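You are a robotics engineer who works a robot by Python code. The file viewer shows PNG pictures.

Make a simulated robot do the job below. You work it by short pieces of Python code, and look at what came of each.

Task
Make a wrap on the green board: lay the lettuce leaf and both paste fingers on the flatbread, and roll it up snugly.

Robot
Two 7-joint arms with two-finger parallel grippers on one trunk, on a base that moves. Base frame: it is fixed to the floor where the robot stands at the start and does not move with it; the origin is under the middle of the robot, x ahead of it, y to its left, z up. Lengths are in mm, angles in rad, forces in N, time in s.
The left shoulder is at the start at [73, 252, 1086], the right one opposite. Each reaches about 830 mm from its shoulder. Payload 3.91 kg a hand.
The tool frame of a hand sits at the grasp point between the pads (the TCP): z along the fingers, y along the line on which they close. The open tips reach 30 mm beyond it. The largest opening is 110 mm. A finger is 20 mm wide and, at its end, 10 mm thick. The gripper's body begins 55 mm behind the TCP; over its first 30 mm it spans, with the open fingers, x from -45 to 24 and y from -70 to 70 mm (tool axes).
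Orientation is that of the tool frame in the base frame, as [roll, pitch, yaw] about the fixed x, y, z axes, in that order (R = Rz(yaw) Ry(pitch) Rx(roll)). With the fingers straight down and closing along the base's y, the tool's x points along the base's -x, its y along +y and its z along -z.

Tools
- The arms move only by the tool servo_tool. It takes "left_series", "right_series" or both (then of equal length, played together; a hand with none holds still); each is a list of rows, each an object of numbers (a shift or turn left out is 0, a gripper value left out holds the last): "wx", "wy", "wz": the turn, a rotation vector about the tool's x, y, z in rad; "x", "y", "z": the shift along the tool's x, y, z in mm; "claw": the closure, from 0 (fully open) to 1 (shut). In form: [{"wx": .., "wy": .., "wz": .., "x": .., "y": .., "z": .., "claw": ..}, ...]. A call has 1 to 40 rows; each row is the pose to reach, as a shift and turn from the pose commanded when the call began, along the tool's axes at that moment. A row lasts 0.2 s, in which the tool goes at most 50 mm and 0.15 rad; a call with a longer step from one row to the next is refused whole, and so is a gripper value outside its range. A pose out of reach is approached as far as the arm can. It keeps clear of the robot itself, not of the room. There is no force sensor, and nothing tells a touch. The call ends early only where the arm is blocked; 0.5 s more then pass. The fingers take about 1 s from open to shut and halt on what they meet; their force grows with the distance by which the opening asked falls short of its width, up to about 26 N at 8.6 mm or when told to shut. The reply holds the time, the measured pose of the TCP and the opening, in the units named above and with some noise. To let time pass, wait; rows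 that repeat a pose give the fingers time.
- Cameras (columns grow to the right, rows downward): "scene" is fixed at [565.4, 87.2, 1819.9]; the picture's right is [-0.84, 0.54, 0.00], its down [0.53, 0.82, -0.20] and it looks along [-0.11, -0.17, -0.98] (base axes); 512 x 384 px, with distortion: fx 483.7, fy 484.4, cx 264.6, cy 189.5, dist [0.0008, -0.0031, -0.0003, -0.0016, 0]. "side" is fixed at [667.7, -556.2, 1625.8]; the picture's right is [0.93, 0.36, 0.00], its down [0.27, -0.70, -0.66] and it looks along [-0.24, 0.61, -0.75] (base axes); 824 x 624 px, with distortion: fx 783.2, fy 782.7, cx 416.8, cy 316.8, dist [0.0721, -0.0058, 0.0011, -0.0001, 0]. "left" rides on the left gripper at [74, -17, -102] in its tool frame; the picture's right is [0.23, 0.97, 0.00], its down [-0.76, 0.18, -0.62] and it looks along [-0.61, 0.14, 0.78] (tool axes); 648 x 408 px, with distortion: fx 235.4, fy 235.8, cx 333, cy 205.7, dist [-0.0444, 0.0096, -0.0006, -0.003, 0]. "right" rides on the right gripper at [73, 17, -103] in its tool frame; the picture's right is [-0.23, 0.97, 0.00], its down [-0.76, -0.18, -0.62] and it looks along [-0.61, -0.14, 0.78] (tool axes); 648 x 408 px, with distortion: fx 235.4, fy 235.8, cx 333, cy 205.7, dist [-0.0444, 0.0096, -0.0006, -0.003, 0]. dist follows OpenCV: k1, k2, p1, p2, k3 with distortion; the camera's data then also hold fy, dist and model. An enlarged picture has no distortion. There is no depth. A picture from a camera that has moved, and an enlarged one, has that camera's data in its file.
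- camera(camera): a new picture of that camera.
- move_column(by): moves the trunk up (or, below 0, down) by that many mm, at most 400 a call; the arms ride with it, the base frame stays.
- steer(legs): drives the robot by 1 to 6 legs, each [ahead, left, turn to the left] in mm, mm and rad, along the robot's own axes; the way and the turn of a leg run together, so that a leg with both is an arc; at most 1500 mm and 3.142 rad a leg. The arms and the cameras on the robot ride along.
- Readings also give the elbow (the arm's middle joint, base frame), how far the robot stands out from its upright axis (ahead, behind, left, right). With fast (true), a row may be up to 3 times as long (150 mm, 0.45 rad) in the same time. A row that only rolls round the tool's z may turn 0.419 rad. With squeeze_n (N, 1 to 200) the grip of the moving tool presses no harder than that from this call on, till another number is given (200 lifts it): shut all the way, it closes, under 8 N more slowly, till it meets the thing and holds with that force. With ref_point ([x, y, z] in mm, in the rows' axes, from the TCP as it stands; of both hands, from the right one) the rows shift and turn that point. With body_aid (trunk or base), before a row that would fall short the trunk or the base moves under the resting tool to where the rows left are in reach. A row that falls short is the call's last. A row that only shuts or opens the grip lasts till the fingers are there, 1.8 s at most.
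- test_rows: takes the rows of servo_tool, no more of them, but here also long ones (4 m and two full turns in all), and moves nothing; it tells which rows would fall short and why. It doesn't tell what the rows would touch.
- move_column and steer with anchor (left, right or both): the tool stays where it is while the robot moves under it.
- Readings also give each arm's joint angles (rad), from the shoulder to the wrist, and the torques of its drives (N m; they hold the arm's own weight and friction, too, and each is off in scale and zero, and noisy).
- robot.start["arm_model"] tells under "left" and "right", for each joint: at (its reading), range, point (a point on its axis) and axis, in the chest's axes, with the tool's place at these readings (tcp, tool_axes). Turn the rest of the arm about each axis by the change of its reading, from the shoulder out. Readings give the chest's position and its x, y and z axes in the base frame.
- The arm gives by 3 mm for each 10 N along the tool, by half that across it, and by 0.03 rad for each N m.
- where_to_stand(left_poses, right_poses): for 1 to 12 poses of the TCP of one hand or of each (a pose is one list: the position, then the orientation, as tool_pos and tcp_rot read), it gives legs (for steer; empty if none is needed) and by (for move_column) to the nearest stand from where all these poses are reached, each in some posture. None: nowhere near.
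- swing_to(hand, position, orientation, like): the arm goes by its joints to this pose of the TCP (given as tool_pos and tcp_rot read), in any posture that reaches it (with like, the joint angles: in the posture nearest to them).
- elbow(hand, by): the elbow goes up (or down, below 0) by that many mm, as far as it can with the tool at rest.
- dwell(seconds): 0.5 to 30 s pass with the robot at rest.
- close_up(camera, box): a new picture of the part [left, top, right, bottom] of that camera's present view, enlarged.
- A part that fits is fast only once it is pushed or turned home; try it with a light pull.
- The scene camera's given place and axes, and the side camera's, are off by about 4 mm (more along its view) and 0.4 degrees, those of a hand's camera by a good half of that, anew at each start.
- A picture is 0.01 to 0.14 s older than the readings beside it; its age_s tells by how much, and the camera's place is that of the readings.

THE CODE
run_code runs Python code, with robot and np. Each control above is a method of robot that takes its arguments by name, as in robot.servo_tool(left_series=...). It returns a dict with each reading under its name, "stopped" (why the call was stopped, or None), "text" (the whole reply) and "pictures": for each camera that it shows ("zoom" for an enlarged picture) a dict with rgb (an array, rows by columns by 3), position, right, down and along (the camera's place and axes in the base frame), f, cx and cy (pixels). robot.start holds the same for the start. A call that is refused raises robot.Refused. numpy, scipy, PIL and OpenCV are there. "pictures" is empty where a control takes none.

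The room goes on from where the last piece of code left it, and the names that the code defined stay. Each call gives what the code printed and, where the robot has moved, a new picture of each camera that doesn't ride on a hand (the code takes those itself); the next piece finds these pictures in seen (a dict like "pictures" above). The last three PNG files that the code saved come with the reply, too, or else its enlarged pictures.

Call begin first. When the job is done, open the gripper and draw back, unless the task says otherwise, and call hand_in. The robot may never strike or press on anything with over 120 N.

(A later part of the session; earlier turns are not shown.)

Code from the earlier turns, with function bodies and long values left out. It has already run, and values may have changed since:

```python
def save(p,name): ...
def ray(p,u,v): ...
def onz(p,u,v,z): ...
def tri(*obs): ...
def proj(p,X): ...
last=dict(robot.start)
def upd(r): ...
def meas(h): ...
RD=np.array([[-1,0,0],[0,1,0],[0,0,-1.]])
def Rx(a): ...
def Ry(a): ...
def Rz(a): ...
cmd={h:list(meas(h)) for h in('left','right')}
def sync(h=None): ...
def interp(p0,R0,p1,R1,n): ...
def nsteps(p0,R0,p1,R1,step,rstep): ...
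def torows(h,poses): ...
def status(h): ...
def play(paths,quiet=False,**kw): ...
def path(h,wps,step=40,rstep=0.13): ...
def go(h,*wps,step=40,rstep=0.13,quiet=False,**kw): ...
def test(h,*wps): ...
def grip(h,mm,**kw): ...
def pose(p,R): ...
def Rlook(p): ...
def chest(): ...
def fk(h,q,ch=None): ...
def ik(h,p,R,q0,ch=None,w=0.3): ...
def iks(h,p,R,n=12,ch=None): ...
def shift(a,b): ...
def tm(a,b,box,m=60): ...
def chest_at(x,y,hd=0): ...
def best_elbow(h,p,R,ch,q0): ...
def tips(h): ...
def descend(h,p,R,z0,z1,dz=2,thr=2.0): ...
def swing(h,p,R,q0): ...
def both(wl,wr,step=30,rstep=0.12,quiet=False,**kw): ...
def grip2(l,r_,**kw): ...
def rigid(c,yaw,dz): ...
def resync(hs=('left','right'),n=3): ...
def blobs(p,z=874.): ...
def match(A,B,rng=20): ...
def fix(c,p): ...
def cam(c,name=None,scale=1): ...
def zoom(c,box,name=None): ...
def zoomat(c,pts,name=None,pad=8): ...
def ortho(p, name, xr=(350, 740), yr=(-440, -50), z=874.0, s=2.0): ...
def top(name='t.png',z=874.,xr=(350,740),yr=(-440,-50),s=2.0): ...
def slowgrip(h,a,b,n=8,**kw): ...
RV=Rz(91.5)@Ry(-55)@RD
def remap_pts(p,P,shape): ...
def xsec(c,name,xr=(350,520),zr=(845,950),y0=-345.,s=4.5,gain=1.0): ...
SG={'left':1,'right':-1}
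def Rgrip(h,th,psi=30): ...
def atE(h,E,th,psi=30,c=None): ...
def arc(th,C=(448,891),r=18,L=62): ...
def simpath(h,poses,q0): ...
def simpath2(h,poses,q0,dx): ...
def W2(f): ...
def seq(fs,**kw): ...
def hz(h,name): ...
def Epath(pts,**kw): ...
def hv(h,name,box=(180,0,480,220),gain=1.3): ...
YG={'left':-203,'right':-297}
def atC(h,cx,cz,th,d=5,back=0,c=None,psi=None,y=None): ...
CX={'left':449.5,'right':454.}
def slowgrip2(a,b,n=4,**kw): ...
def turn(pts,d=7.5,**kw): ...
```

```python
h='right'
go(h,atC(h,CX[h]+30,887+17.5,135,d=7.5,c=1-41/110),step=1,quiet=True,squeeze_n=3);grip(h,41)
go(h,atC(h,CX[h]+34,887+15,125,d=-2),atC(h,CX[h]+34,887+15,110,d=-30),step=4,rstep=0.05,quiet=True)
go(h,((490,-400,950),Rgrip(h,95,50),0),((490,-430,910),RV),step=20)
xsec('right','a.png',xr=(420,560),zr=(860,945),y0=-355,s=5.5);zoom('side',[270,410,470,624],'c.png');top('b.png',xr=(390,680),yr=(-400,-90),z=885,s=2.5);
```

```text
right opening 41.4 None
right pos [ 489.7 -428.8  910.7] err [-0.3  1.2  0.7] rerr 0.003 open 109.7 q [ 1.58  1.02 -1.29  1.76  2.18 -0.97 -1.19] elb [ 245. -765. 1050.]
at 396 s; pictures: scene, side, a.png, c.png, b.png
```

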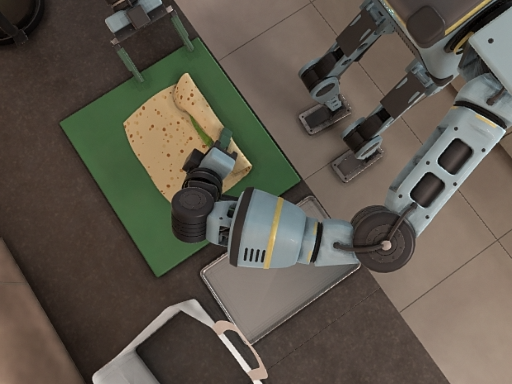

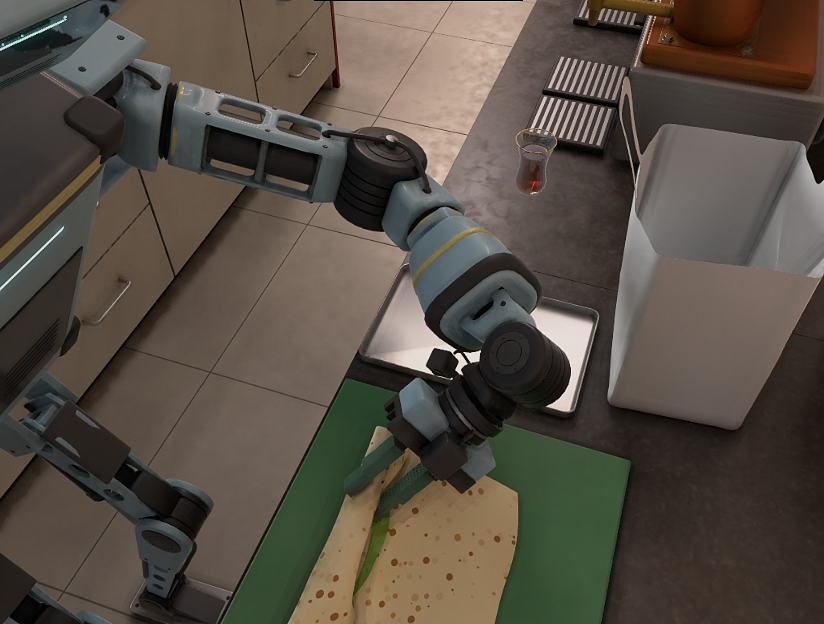

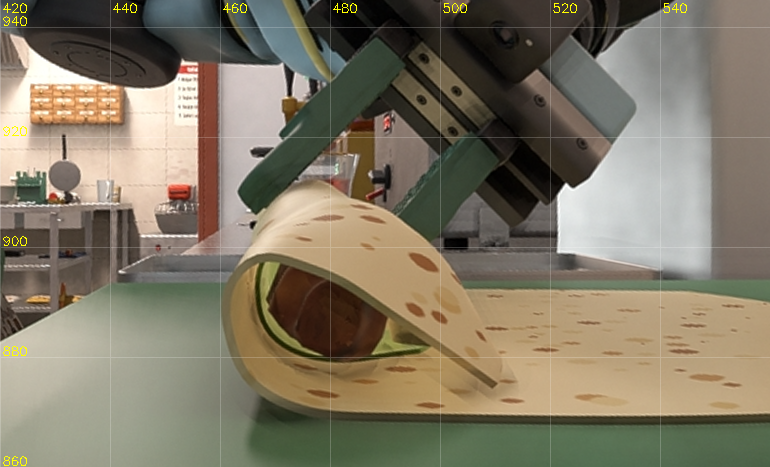

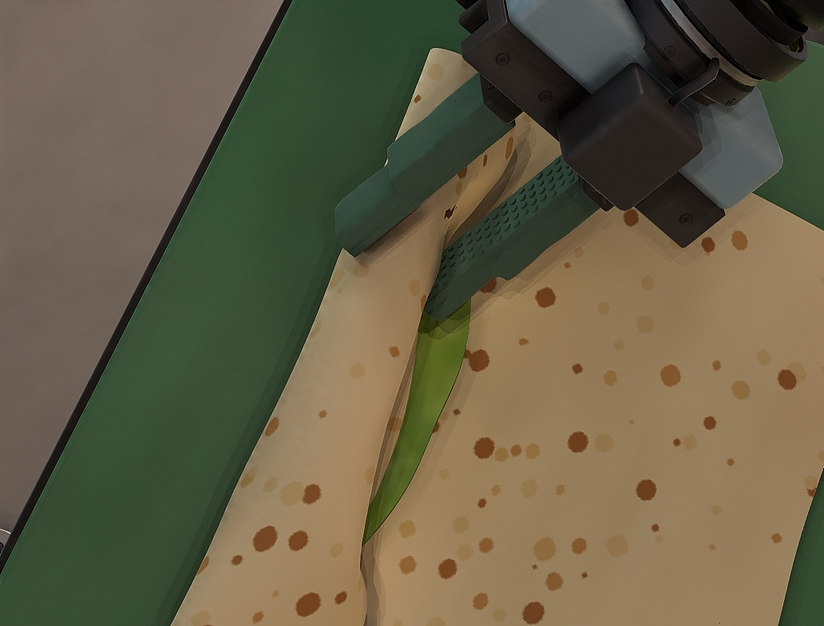

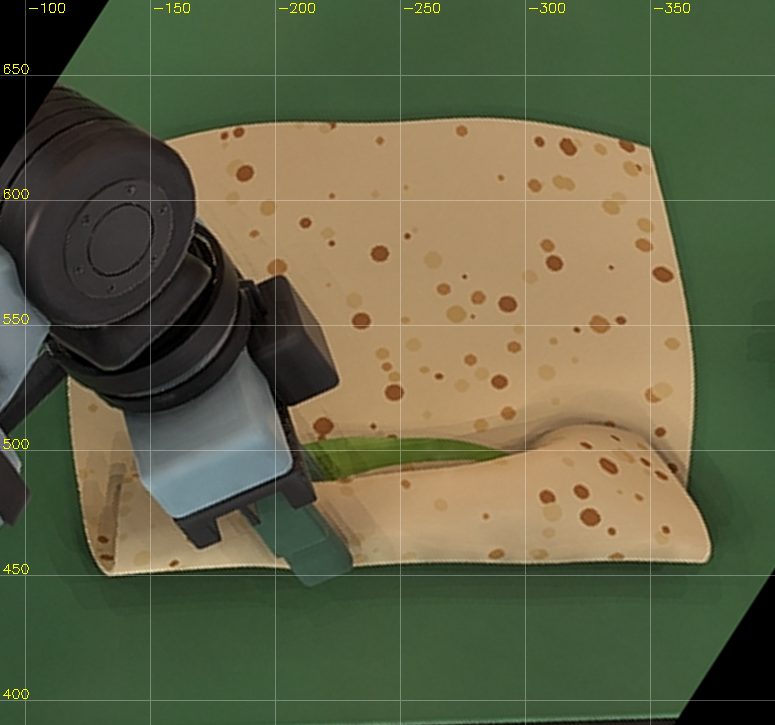

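```python
h='right';YG['right']=-314;CX['right']=477.5
go(h,((485,-390,960),Rgrip(h,88,48),1-60/110),atC(h,CX[h]+6,887,80,d=7,back=45),step=20,quiet=True);grip(h,60)
resync(('right',))
go(h,atC(h,CX[h]+6,887+1,80,d=7,back=20),atC(h,CX[h]+6,887+1,80,d=7,back=0),step=5)
print(last['right_joint torques'])
hv('right','a.png',box=(200,0,460,190))
play({h:[atC(h,CX[h]+6*(1-k/6),887+1*(1-k/6),80,d=7,c=1-(60-24*k/6)/110) for k in range(1,7)]},squeeze_n=3)
slowgrip(h,36,24,3)
hv('right','b.png',box=(200,0,460,190));zoom('side',[270,410,470,624],'c.png');
```

```text
right opening 77.7 None
right resync [-0.4  1.1  1.8] 0.004
right pos [ 479.7 -323.9  908.4] err [-0.6 -0.7  0.9] rerr 0.008 open 60.0 q [ 1.85  0.77 -1.53  1.96  1.53 -0.9  -0.51] elb [ 317. -709. 1079.]
[14.8, 0.29, 7.8, 0.68, -0.37, 0.46, -0.16]
right pos [ 475.5 -323.4  905.9] err [ 1.2 -0.2 -0.6] rerr 0.006 open 35.9 q [ 1.84  0.78 -1.54  1.98  1.51 -0.9  -0.49] elb [ 316. -711. 1077.]
right opening 28.3 None
at 406 s; pictures: scene, side, a.png, b.png, c.png
```

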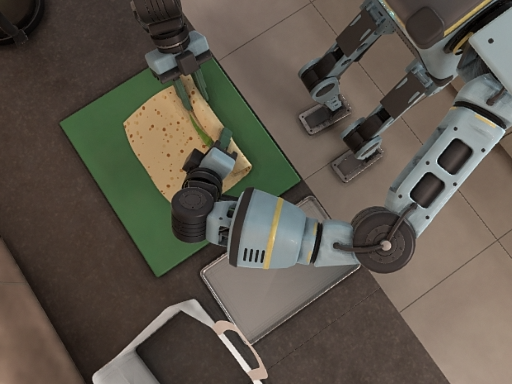

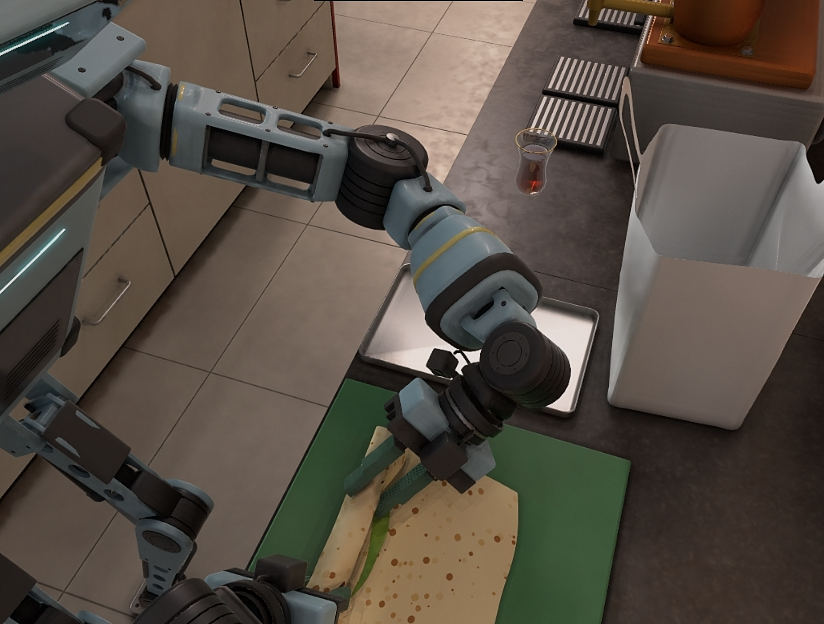

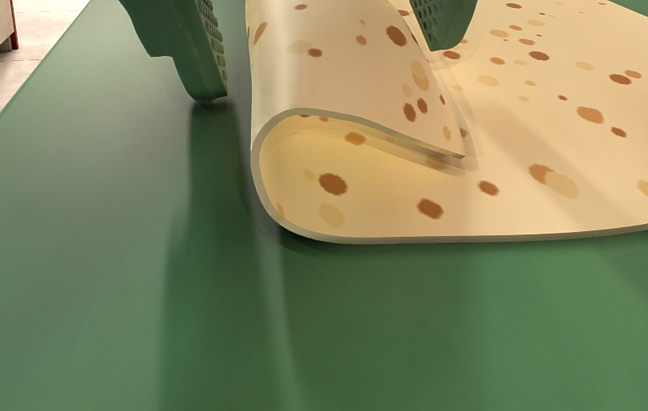

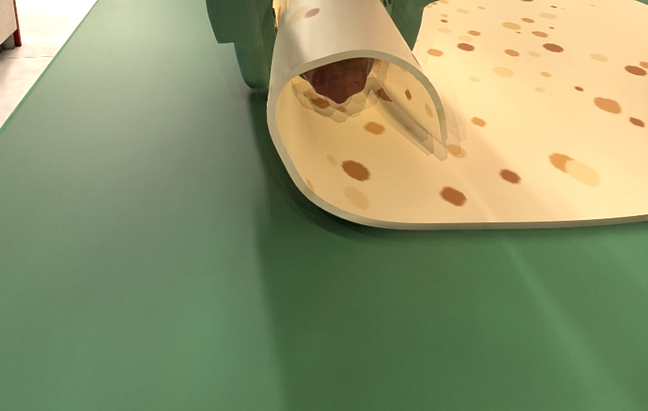

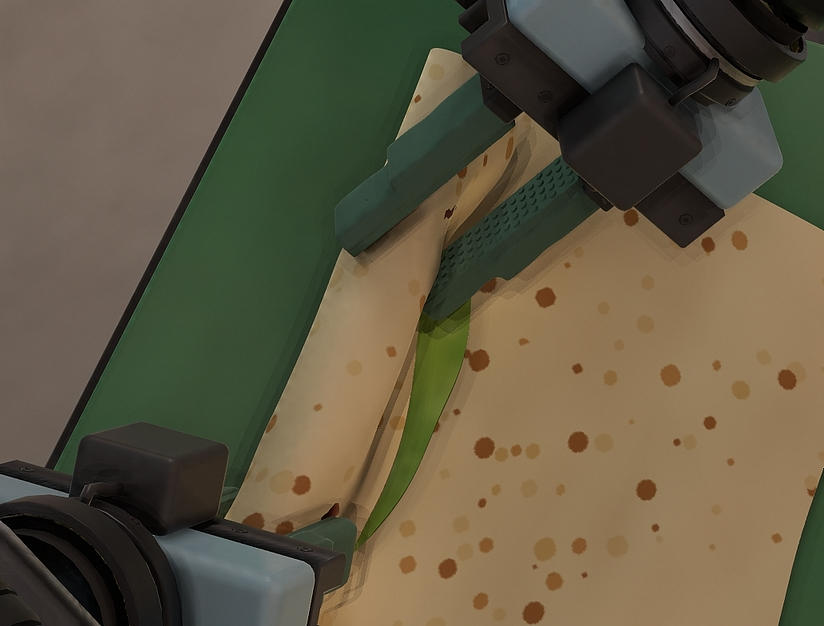

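```python
h='left'
go(h,atC(h,CX[h]+30,887+17.5,135,d=7.5,c=1-41/110),step=1,quiet=True,squeeze_n=3);grip(h,41)
go(h,atC(h,CX[h]+34,887+15,125,d=-2),atC(h,CX[h]+34,887+15,110,d=-30),step=4,rstep=0.05,quiet=True)
YG['left']=-183
go(h,atC(h,478,887,80,d=7,back=40,c=1-60/110,y=-150),step=12);grip(h,60)
resync(('left',))
hv('left','a.png',box=(200,0,460,190));zoom('side',[270,410,470,624],'c.png');top('b.png',xr=(390,680),yr=(-400,-90),z=885,s=2.5);
```

```text
left opening 40.0 None
left pos [ 468.4 -142.8  944.8] err [ 1.  -1.7 -1.1] rerr 0.007 open 60.1 q [ 1.81  0.86 -1.38  2.06  1.52 -1.03 -0.43] elb [ 298.  240. 1076.]
left opening 60.1 None
left resync [ 0.9 -1.4 -1. ] 0.005
at 414 s; pictures: scene, side, a.png, c.png, b.png
```

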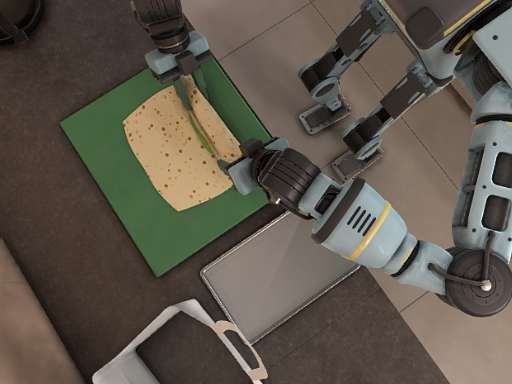

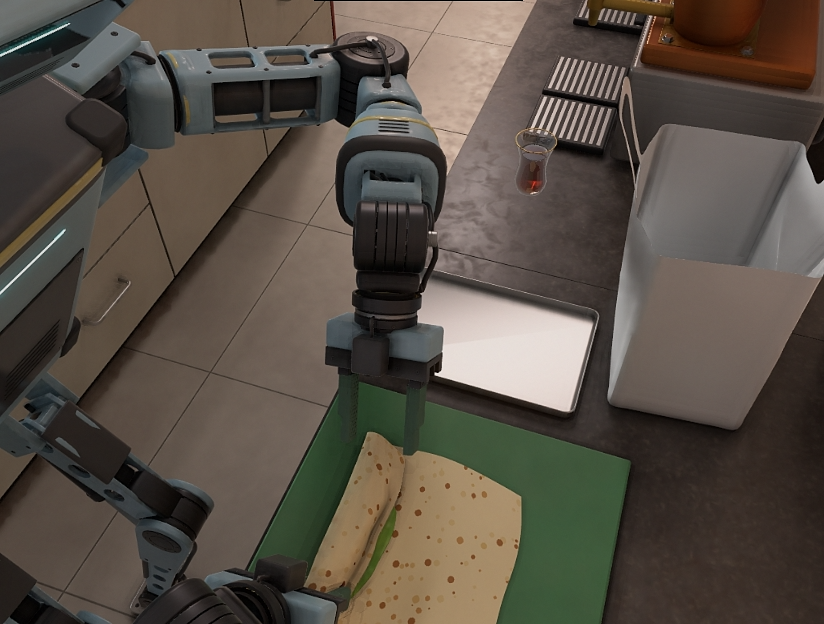

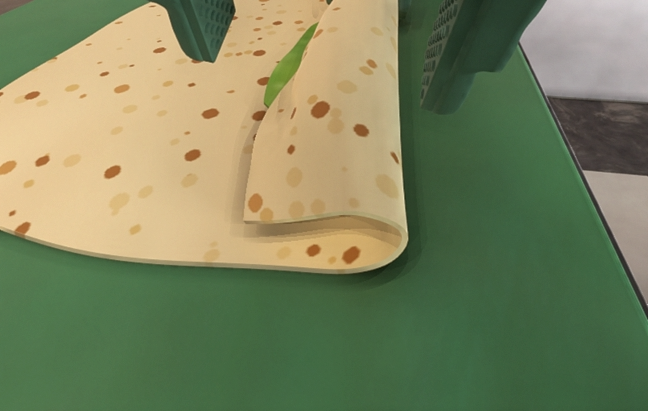

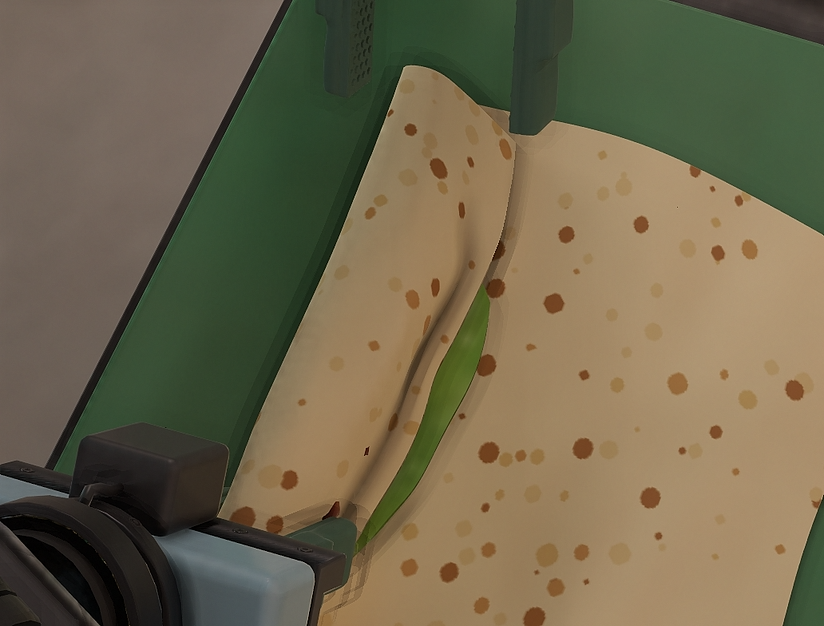

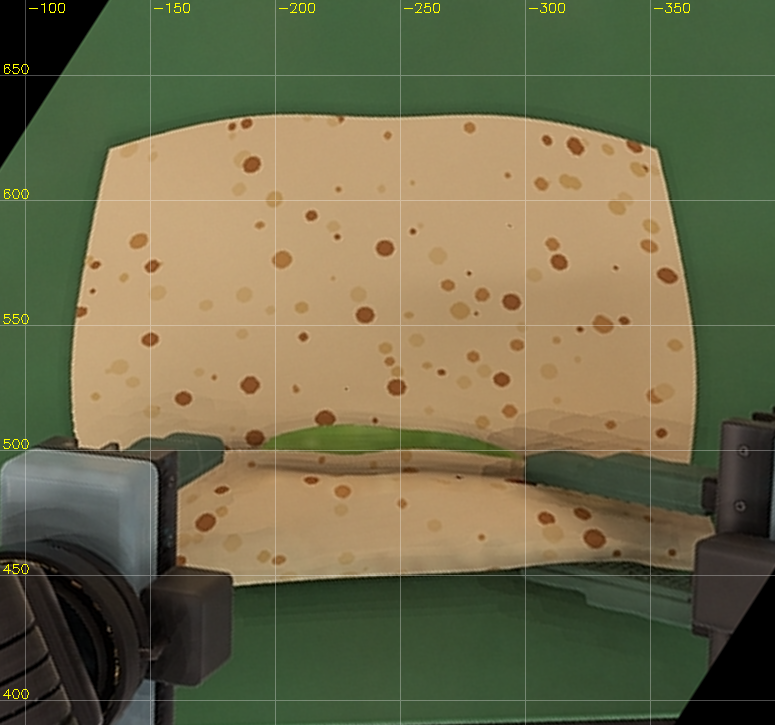

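```python
h='left';YG[h]=-197
go(h,atC(h,474,887,78,d=6,back=35),atC(h,474,887+1.5,78,d=6,back=15),atC(h,474,887+1.5,78,d=6,back=0),step=6)
print(last['left_joint torques'])
hv('left','a.png',box=(200,0,460,190))
CX[h]=467.5
play({h:[atC(h,CX[h]+6.5*(1-k/6),887+1.5*(1-k/6),78,d=6.5,c=1-(60-24*k/6)/110) for k in range(1,7)]},squeeze_n=3)
slowgrip(h,36,24,3)
hv('left','b.png',box=(200,0,460,190));zoom('side',[270,410,470,624],'c.png');
```

```text
left pos [ 469.3 -188.2  909.4] err [-0.1 -0.   0.5] rerr 0.004 open 60.1 q [ 1.75  0.73 -1.42  2.04  1.32 -0.98 -0.31] elb [ 321.  207. 1053.]
[15.04, 1.07, 7.85, 1.53, -0.03, 0.27, -0.16]
left pos [ 463.5 -187.5  907.2] err [0.5 0.7 0.3] rerr 0.002 open 37.4 q [ 1.74  0.74 -1.42  2.06  1.31 -0.98 -0.3 ] elb [ 315.  208. 1050.]
left opening 28.8 None
at 421 s; pictures: scene, side, a.png, b.png, c.png
```

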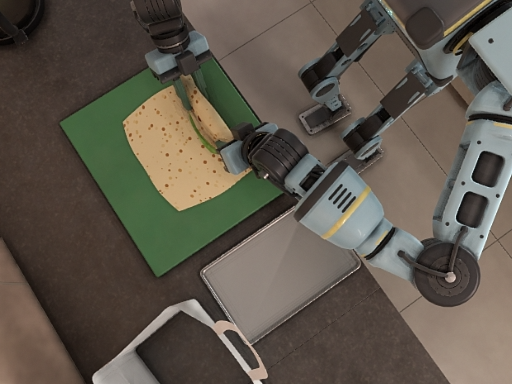

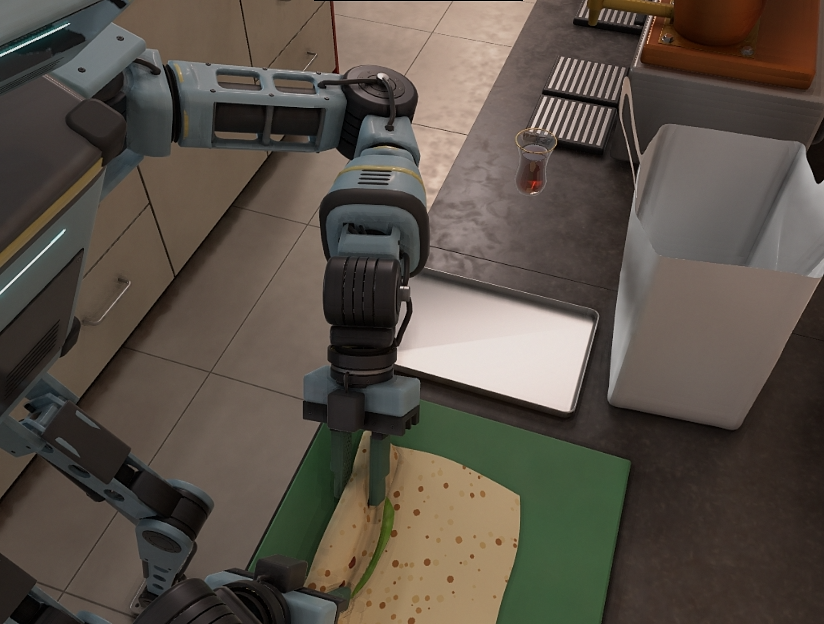

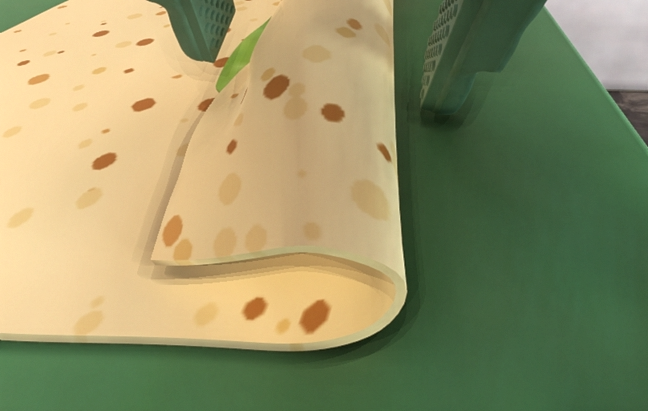

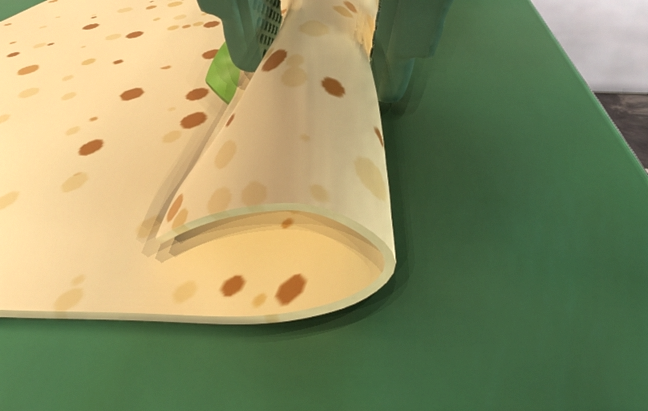

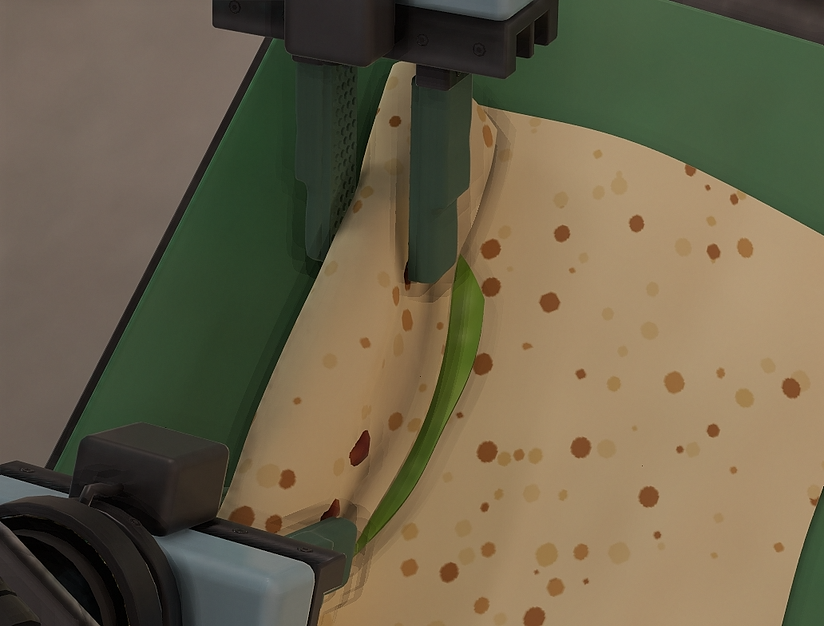

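```python
def turn2(pts,d=7,**kw): return seq([(lambda h,p=p:atC(h,CX[h]+p[h=='right'][0],887+p[h=='right'][1],p[h=='right'][2],d=d)) for p in pts],**kw)
turn2([((9,12,88),(6,12,88)),((20,21,105),(15,21,103)),((29,22,122),(23,22,119)),((36,21,138),(29,21,134))],step=4,rstep=0.05)
hv('right','b.png',box=(180,0,460,190));hv('left','a.png',box=(200,0,480,190));zoom('side',[290,420,470,624],'c.png');
```

```text
left pos [ 518.  -187.8  920. ] err [ 0.  -0.4 -1.3] rerr 0.003 open 26.1 q [ 1.76  0.35 -1.34  1.05  2.25 -1.65 -0.56] elb [ 374.   94. 1044.]
right pos [ 520.6 -324.   921.2] err [ 0.1 -1.5 -1.1] rerr 0.003 open 29.0 q [ 1.83  0.39 -1.46  1.06  2.32 -1.64 -0.68] elb [ 372. -598. 1063.]
at 426 s; pictures: scene, side, b.png, a.png, c.png
```

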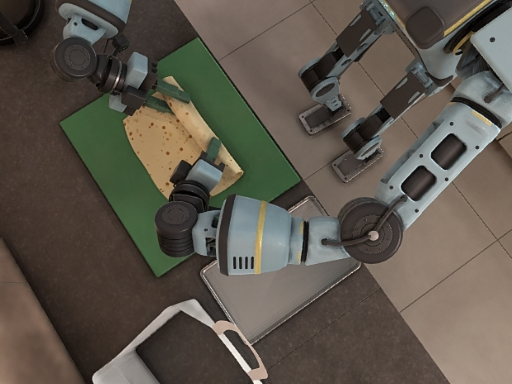

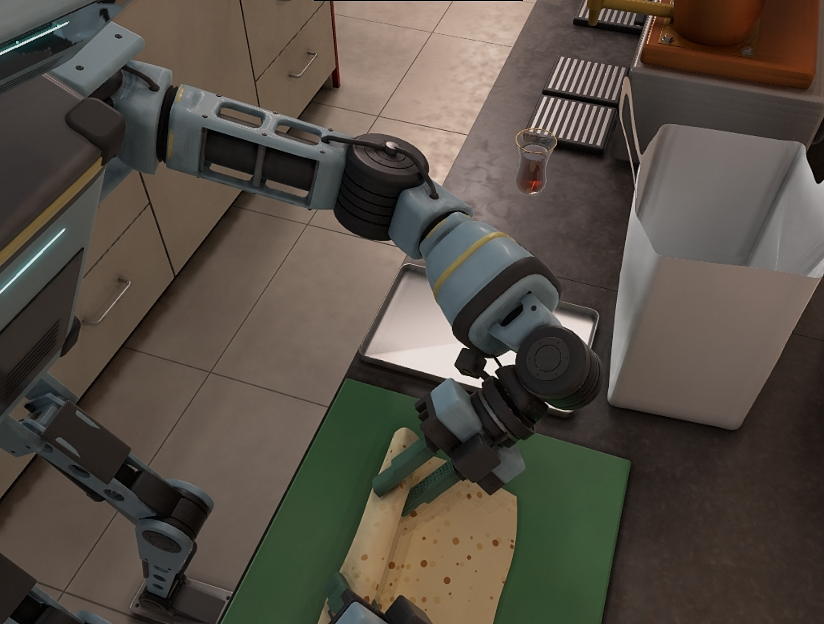

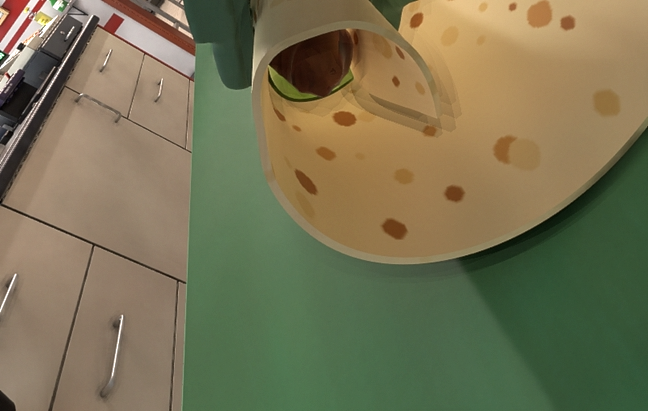

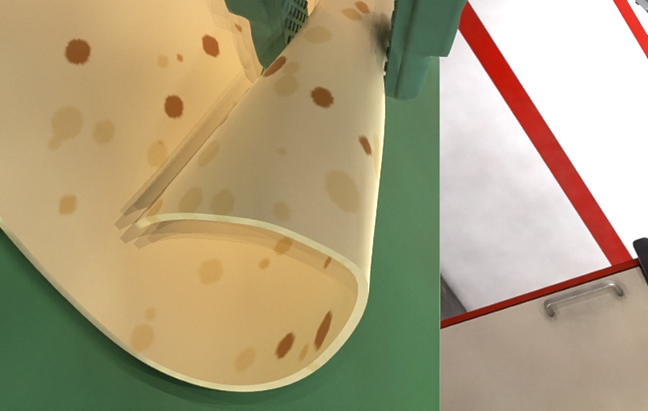

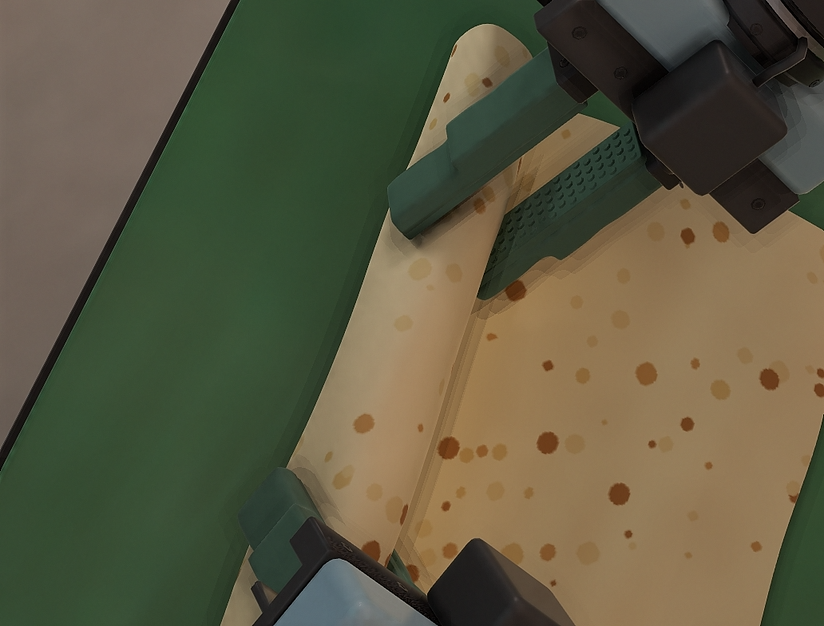

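```python
turn2([((39,10,135),(33,10,134))],step=3,rstep=0.05)
def release(h,cx,cz,th=135,w=40):
    go(h,atC(h,cx+2,cz+2.5,th,d=7,c=1-w/110),step=1,quiet=True,squeeze_n=3);grip(h,w)
    go(h,atC(h,cx+8,cz+1,th-10,d=-1),atC(h,cx+8,cz+3,110,d=-30),step=4,rstep=0.05,quiet=True)
release('right',CX['right']+33,897,134)
h='right'
go(h,((520,-400,950),Rgrip(h,95,50),0),((520,-430,910),RV),step=20)
xsec('right','a.png',xr=(450,590),zr=(860,945),y0=-355,s=5.5);zoom('side',[290,420,470,624],'c.png');top('b.png',xr=(420,680),yr=(-400,-90),z=885,s=2.5);
```

```text
left pos [ 521.3 -187.1  911.4] err [1.  0.3 0.4] rerr 0.007 open 25.8 q [ 1.75  0.35 -1.34  1.06  2.22 -1.62 -0.6 ] elb [ 372.   94. 1039.]
right pos [ 525.1 -323.1  910.8] err [ 0.6 -0.6 -0.5] rerr 0.006 open 28.5 q [ 1.82  0.37 -1.46  1.02  2.31 -1.65 -0.71] elb [ 375. -588. 1059.]
right opening 38.3 None
right pos [ 519.7 -428.1  907.3] err [-0.3  1.9 -2.7] rerr 0.007 open 110.1 q [ 1.61  0.94 -1.29  1.62  2.2  -1.03 -1.23] elb [ 263. -749. 1043.]
at 433 s; pictures: scene, side, a.png, c.png, b.png
```

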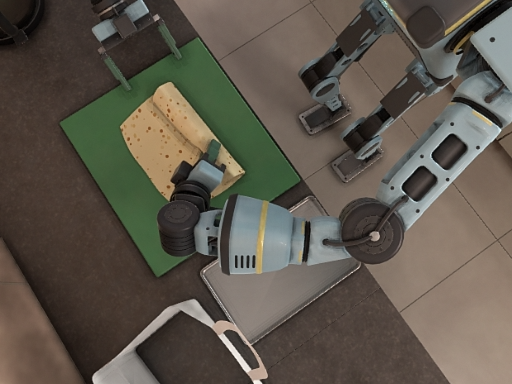

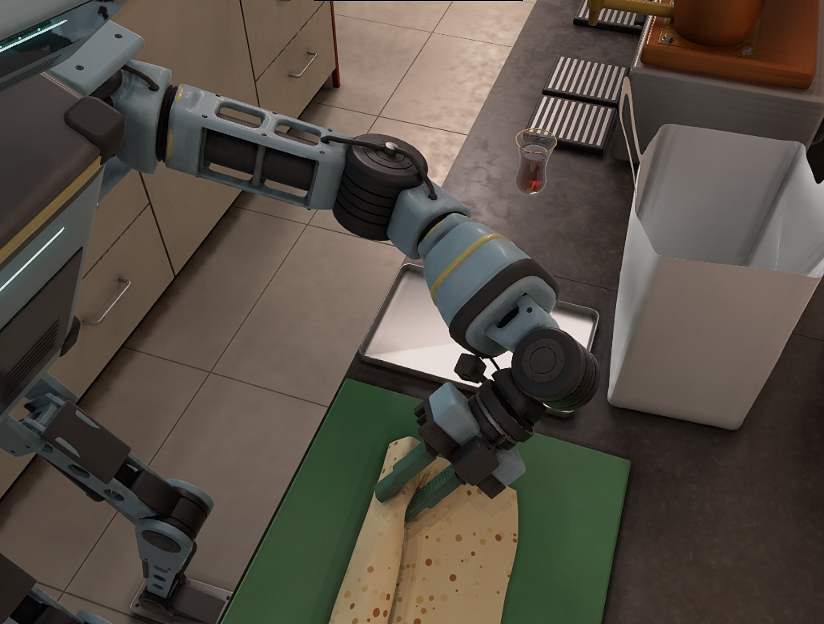

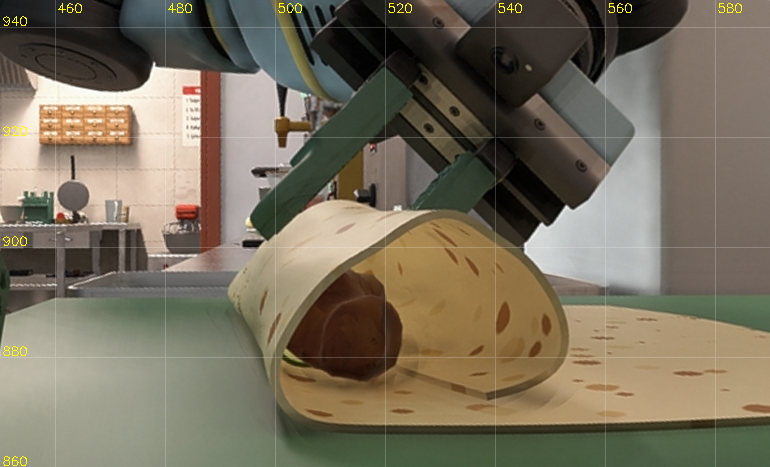

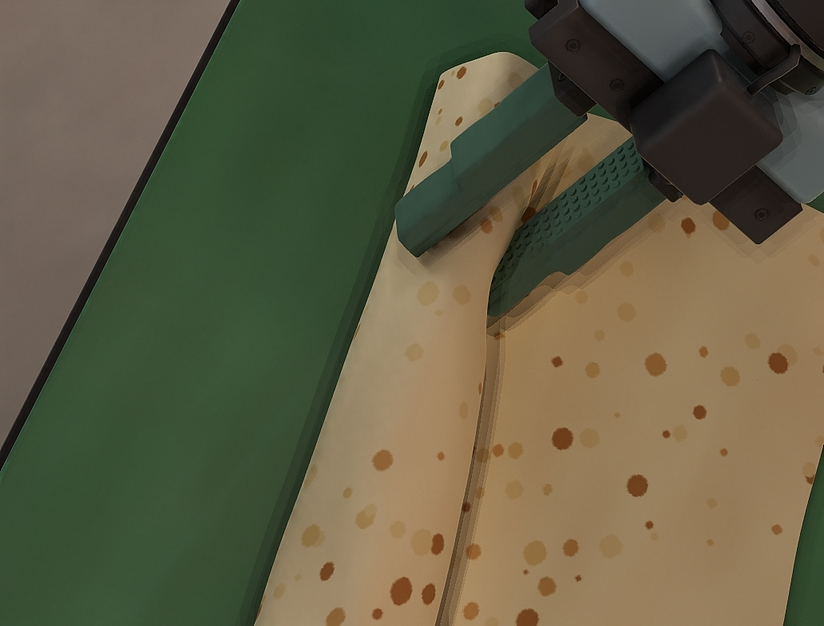

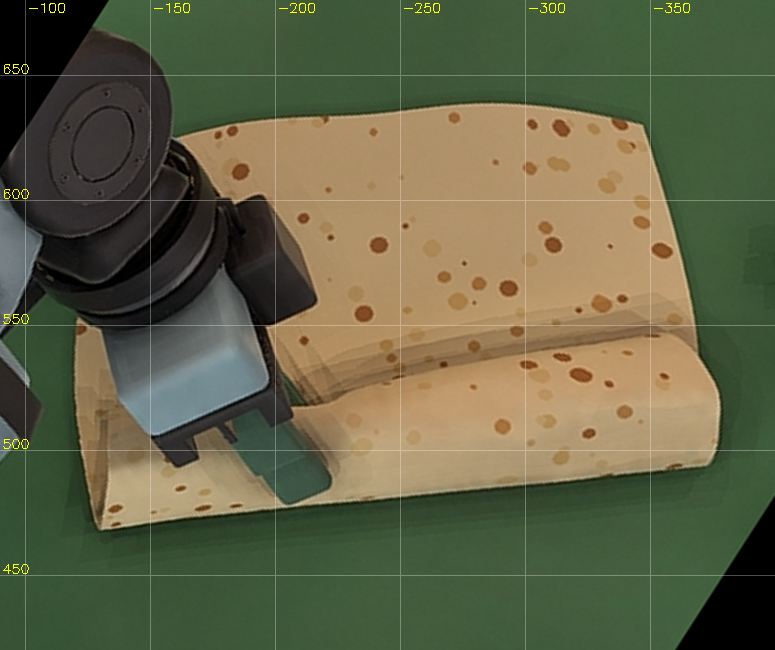

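```python
h='left'
go(h,atC(h,CX[h]+26,897,135,d=7),step=3)
hv('left','a.png',box=(200,0,480,190))
go(h,atC(h,CX[h]+27,899.5,135,d=7,c=1-38/110),step=1,quiet=True,squeeze_n=3);grip(h,38)
go(h,atC(h,CX[h]+29,898,125,d=-1),atC(h,CX[h]+27,900,110,d=-30),step=4,rstep=0.05,quiet=True)
RVL=Rz(-88.5)@Ry(-55)@RD
go(h,((500,-100,960),Rgrip(h,95,50),0),((505,-62,915),RVL),step=20)
xsec('left','b.png',xr=(440,580),zr=(860,945),y0=-135,s=5.5);top('c.png',xr=(420,680),yr=(-400,-90),z=885,s=2.5);
```

```text
left pos [ 507.6 -187.9  910.6] err [ 0.3 -0.5 -0.4] rerr 0.006 open 26.0 q [ 1.73  0.4  -1.33  1.16  2.21 -1.58 -0.56] elb [ 368.  110. 1038.]
left opening 36.8 None
left pos [503.5 -61.  913.6] err [-1.5  1.  -1.4] rerr 0.007 open 109.7 q [ 1.48  0.98 -1.13  1.74  2.08 -1.   -1.1 ] elb [ 244.  270. 1031.]
at 441 s; pictures: scene, side, a.png, b.png, c.png
```

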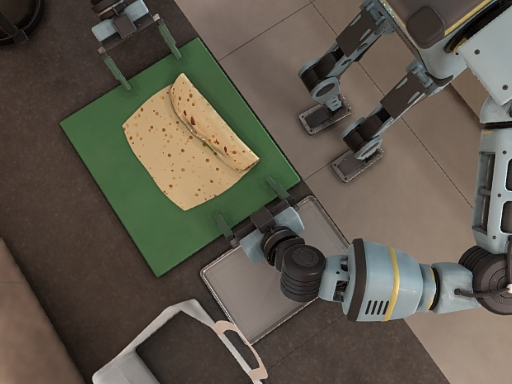

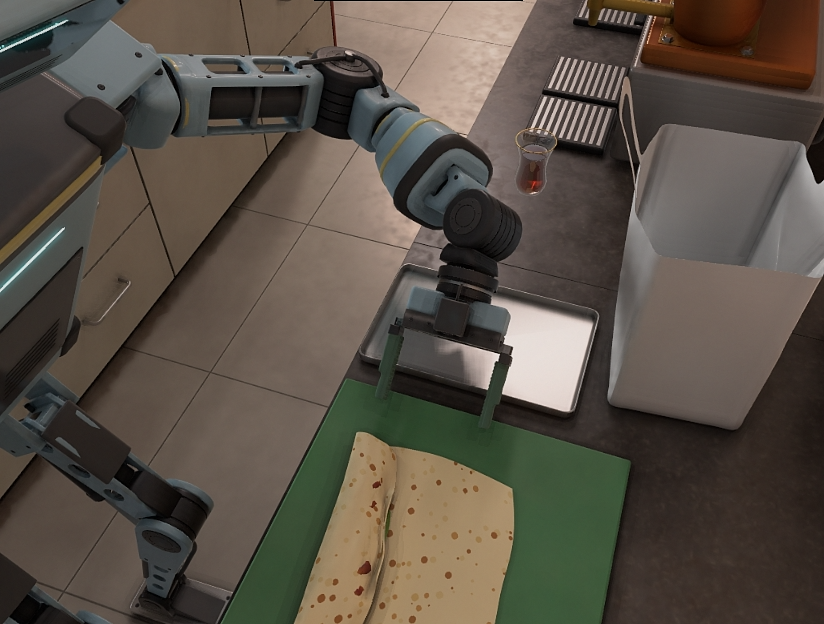

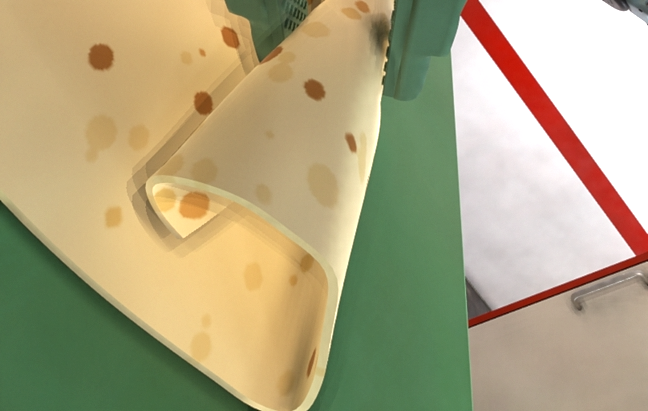

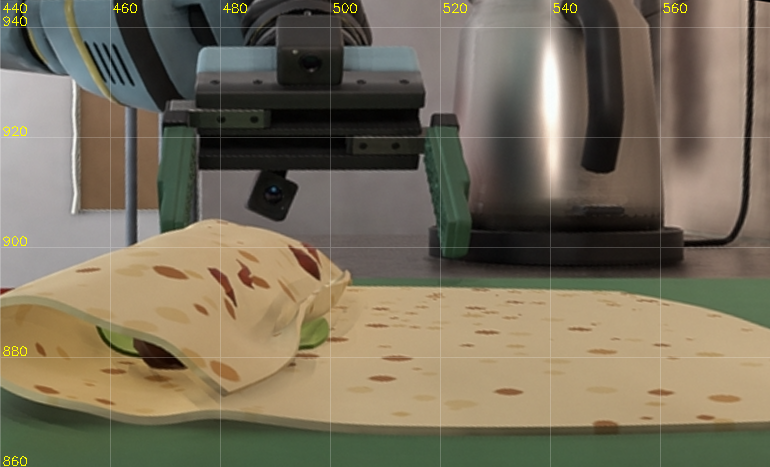

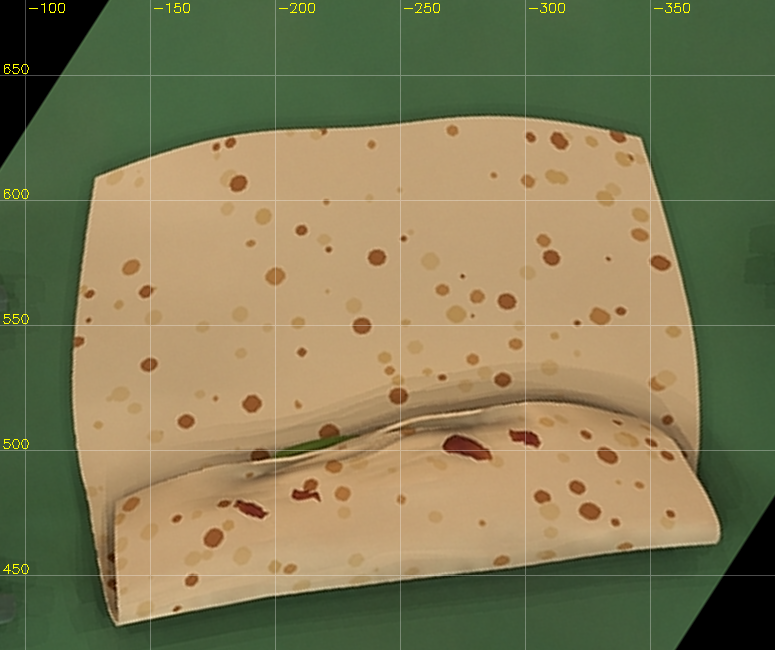

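```python
both([((462,-62,912),RVL)],[((500,-430,908),RV)],quiet=True)
xsec('left','a.png',xr=(410,540),zr=(860,935),y0=-140,s=6);xsec('right','b.png',xr=(430,560),zr=(860,935),y0=-355,s=6);zoom('side',[280,420,440,624],'c.png');
```

```text
at 442 s; pictures: scene, side, a.png, b.png, c.png
```

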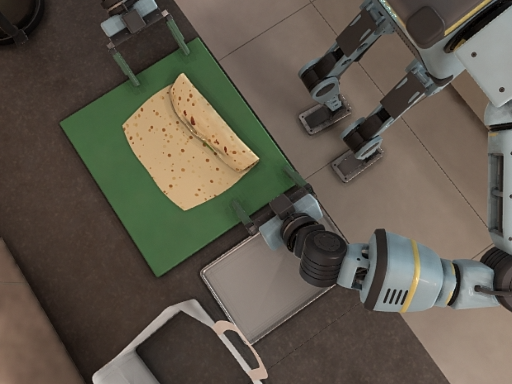

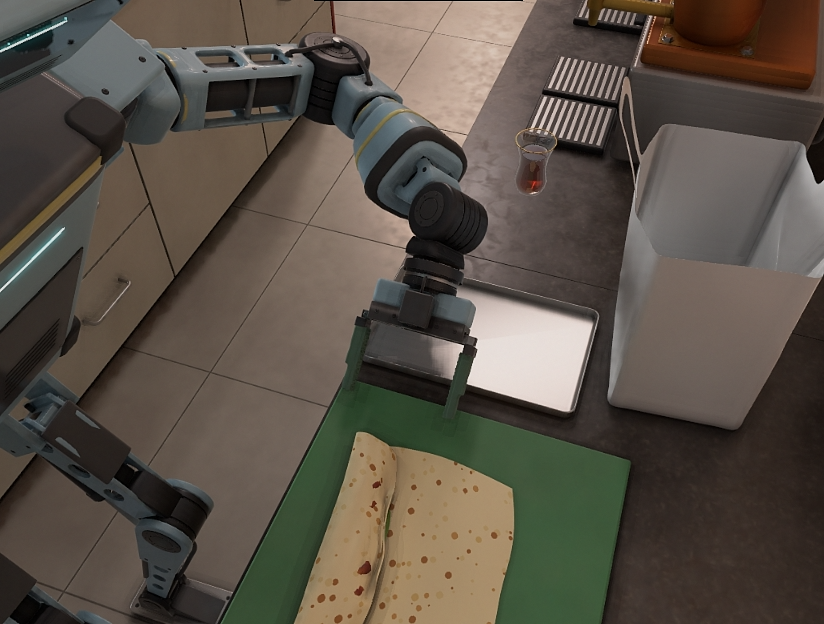

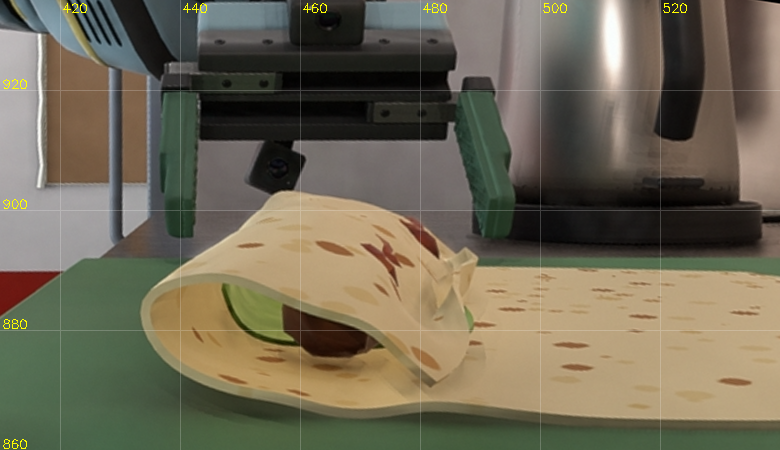

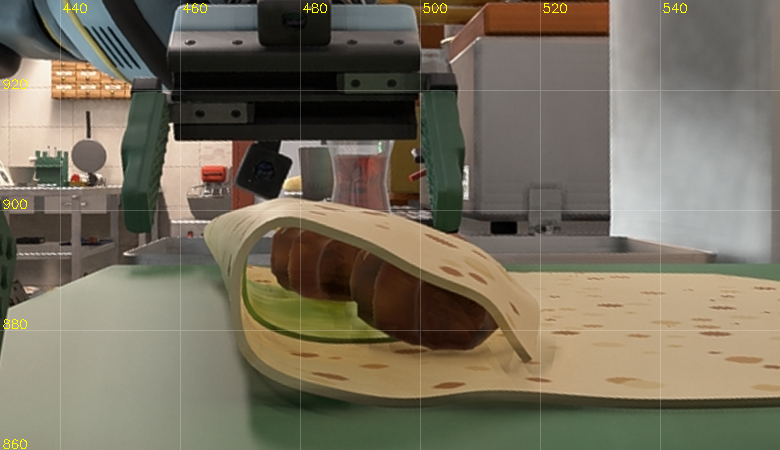

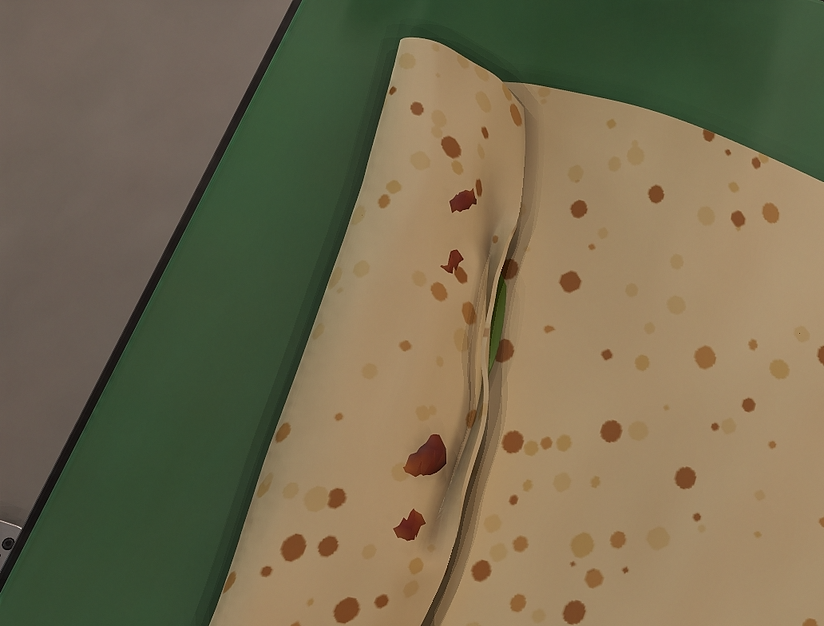

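```python
PSI=28;YG={'left':-205,'right':-295}
def Rgrip(h,th,psi=30):
    s=SG[h];c,n=np.cos(np.radians(psi)),np.sin(np.radians(psi))
    x=np.array([n,s*c,0]);z=np.array([c,-s*n,0]);return Rz(2.5)@Ry(th)@np.stack([x,np.cross(z,x),z],1)
def faces(h,near,far,ztip,th=88):
    w=far-near;return atC(h,(near+far)/2,ztip+6,th,d=6,c=1-w/110)
N0={'left':430,'right':434};F0={'left':507,'right':527};F1={'left':467,'right':471}
seq([lambda h:(cmd[h][0]+[0,0,50],cmd[h][1]),lambda h:faces(h,N0[h],F0[h],930)],step=20,squeeze_n=3,quiet=True)
upd(robot.dwell(seconds=1.5));resync()
seq([lambda h:faces(h,N0[h],F0[h],900),lambda h:faces(h,N0[h],F0[h],881)],step=6)
print(last['left_joint torques'],last['right_joint torques'])
hv('right','b.png',box=(180,0,460,190));hv('left','a.png',box=(200,0,480,190));
```

```text
left resync [-1.1 -0.8 -4.1] 0.004
right resync [-0.7 -3.1  1. ] 0.004
left pos [ 467.6 -198.2  911.1] err [0.1 1.6 2.4] rerr 0.004 open 77.1 q [ 1.78  0.62 -1.4   1.93  1.46 -1.18 -0.26] elb [ 342.  177. 1061.]
right pos [ 480.2 -299.2  906. ] err [ 0.2  1.1 -2.7] rerr 0.004 open 92.8 q [ 1.9   0.62 -1.56  1.84  1.61 -1.07 -0.45] elb [ 349. -668. 1090.]
[16.66, -0.13, 8.21, 1.92, 0.13, 0.46, -0.09] [17.19, 0.65, 8.43, 1.23, 0.04, 0.31, -0.04]
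at 450 s; pictures: scene, side, b.png, a.png
```

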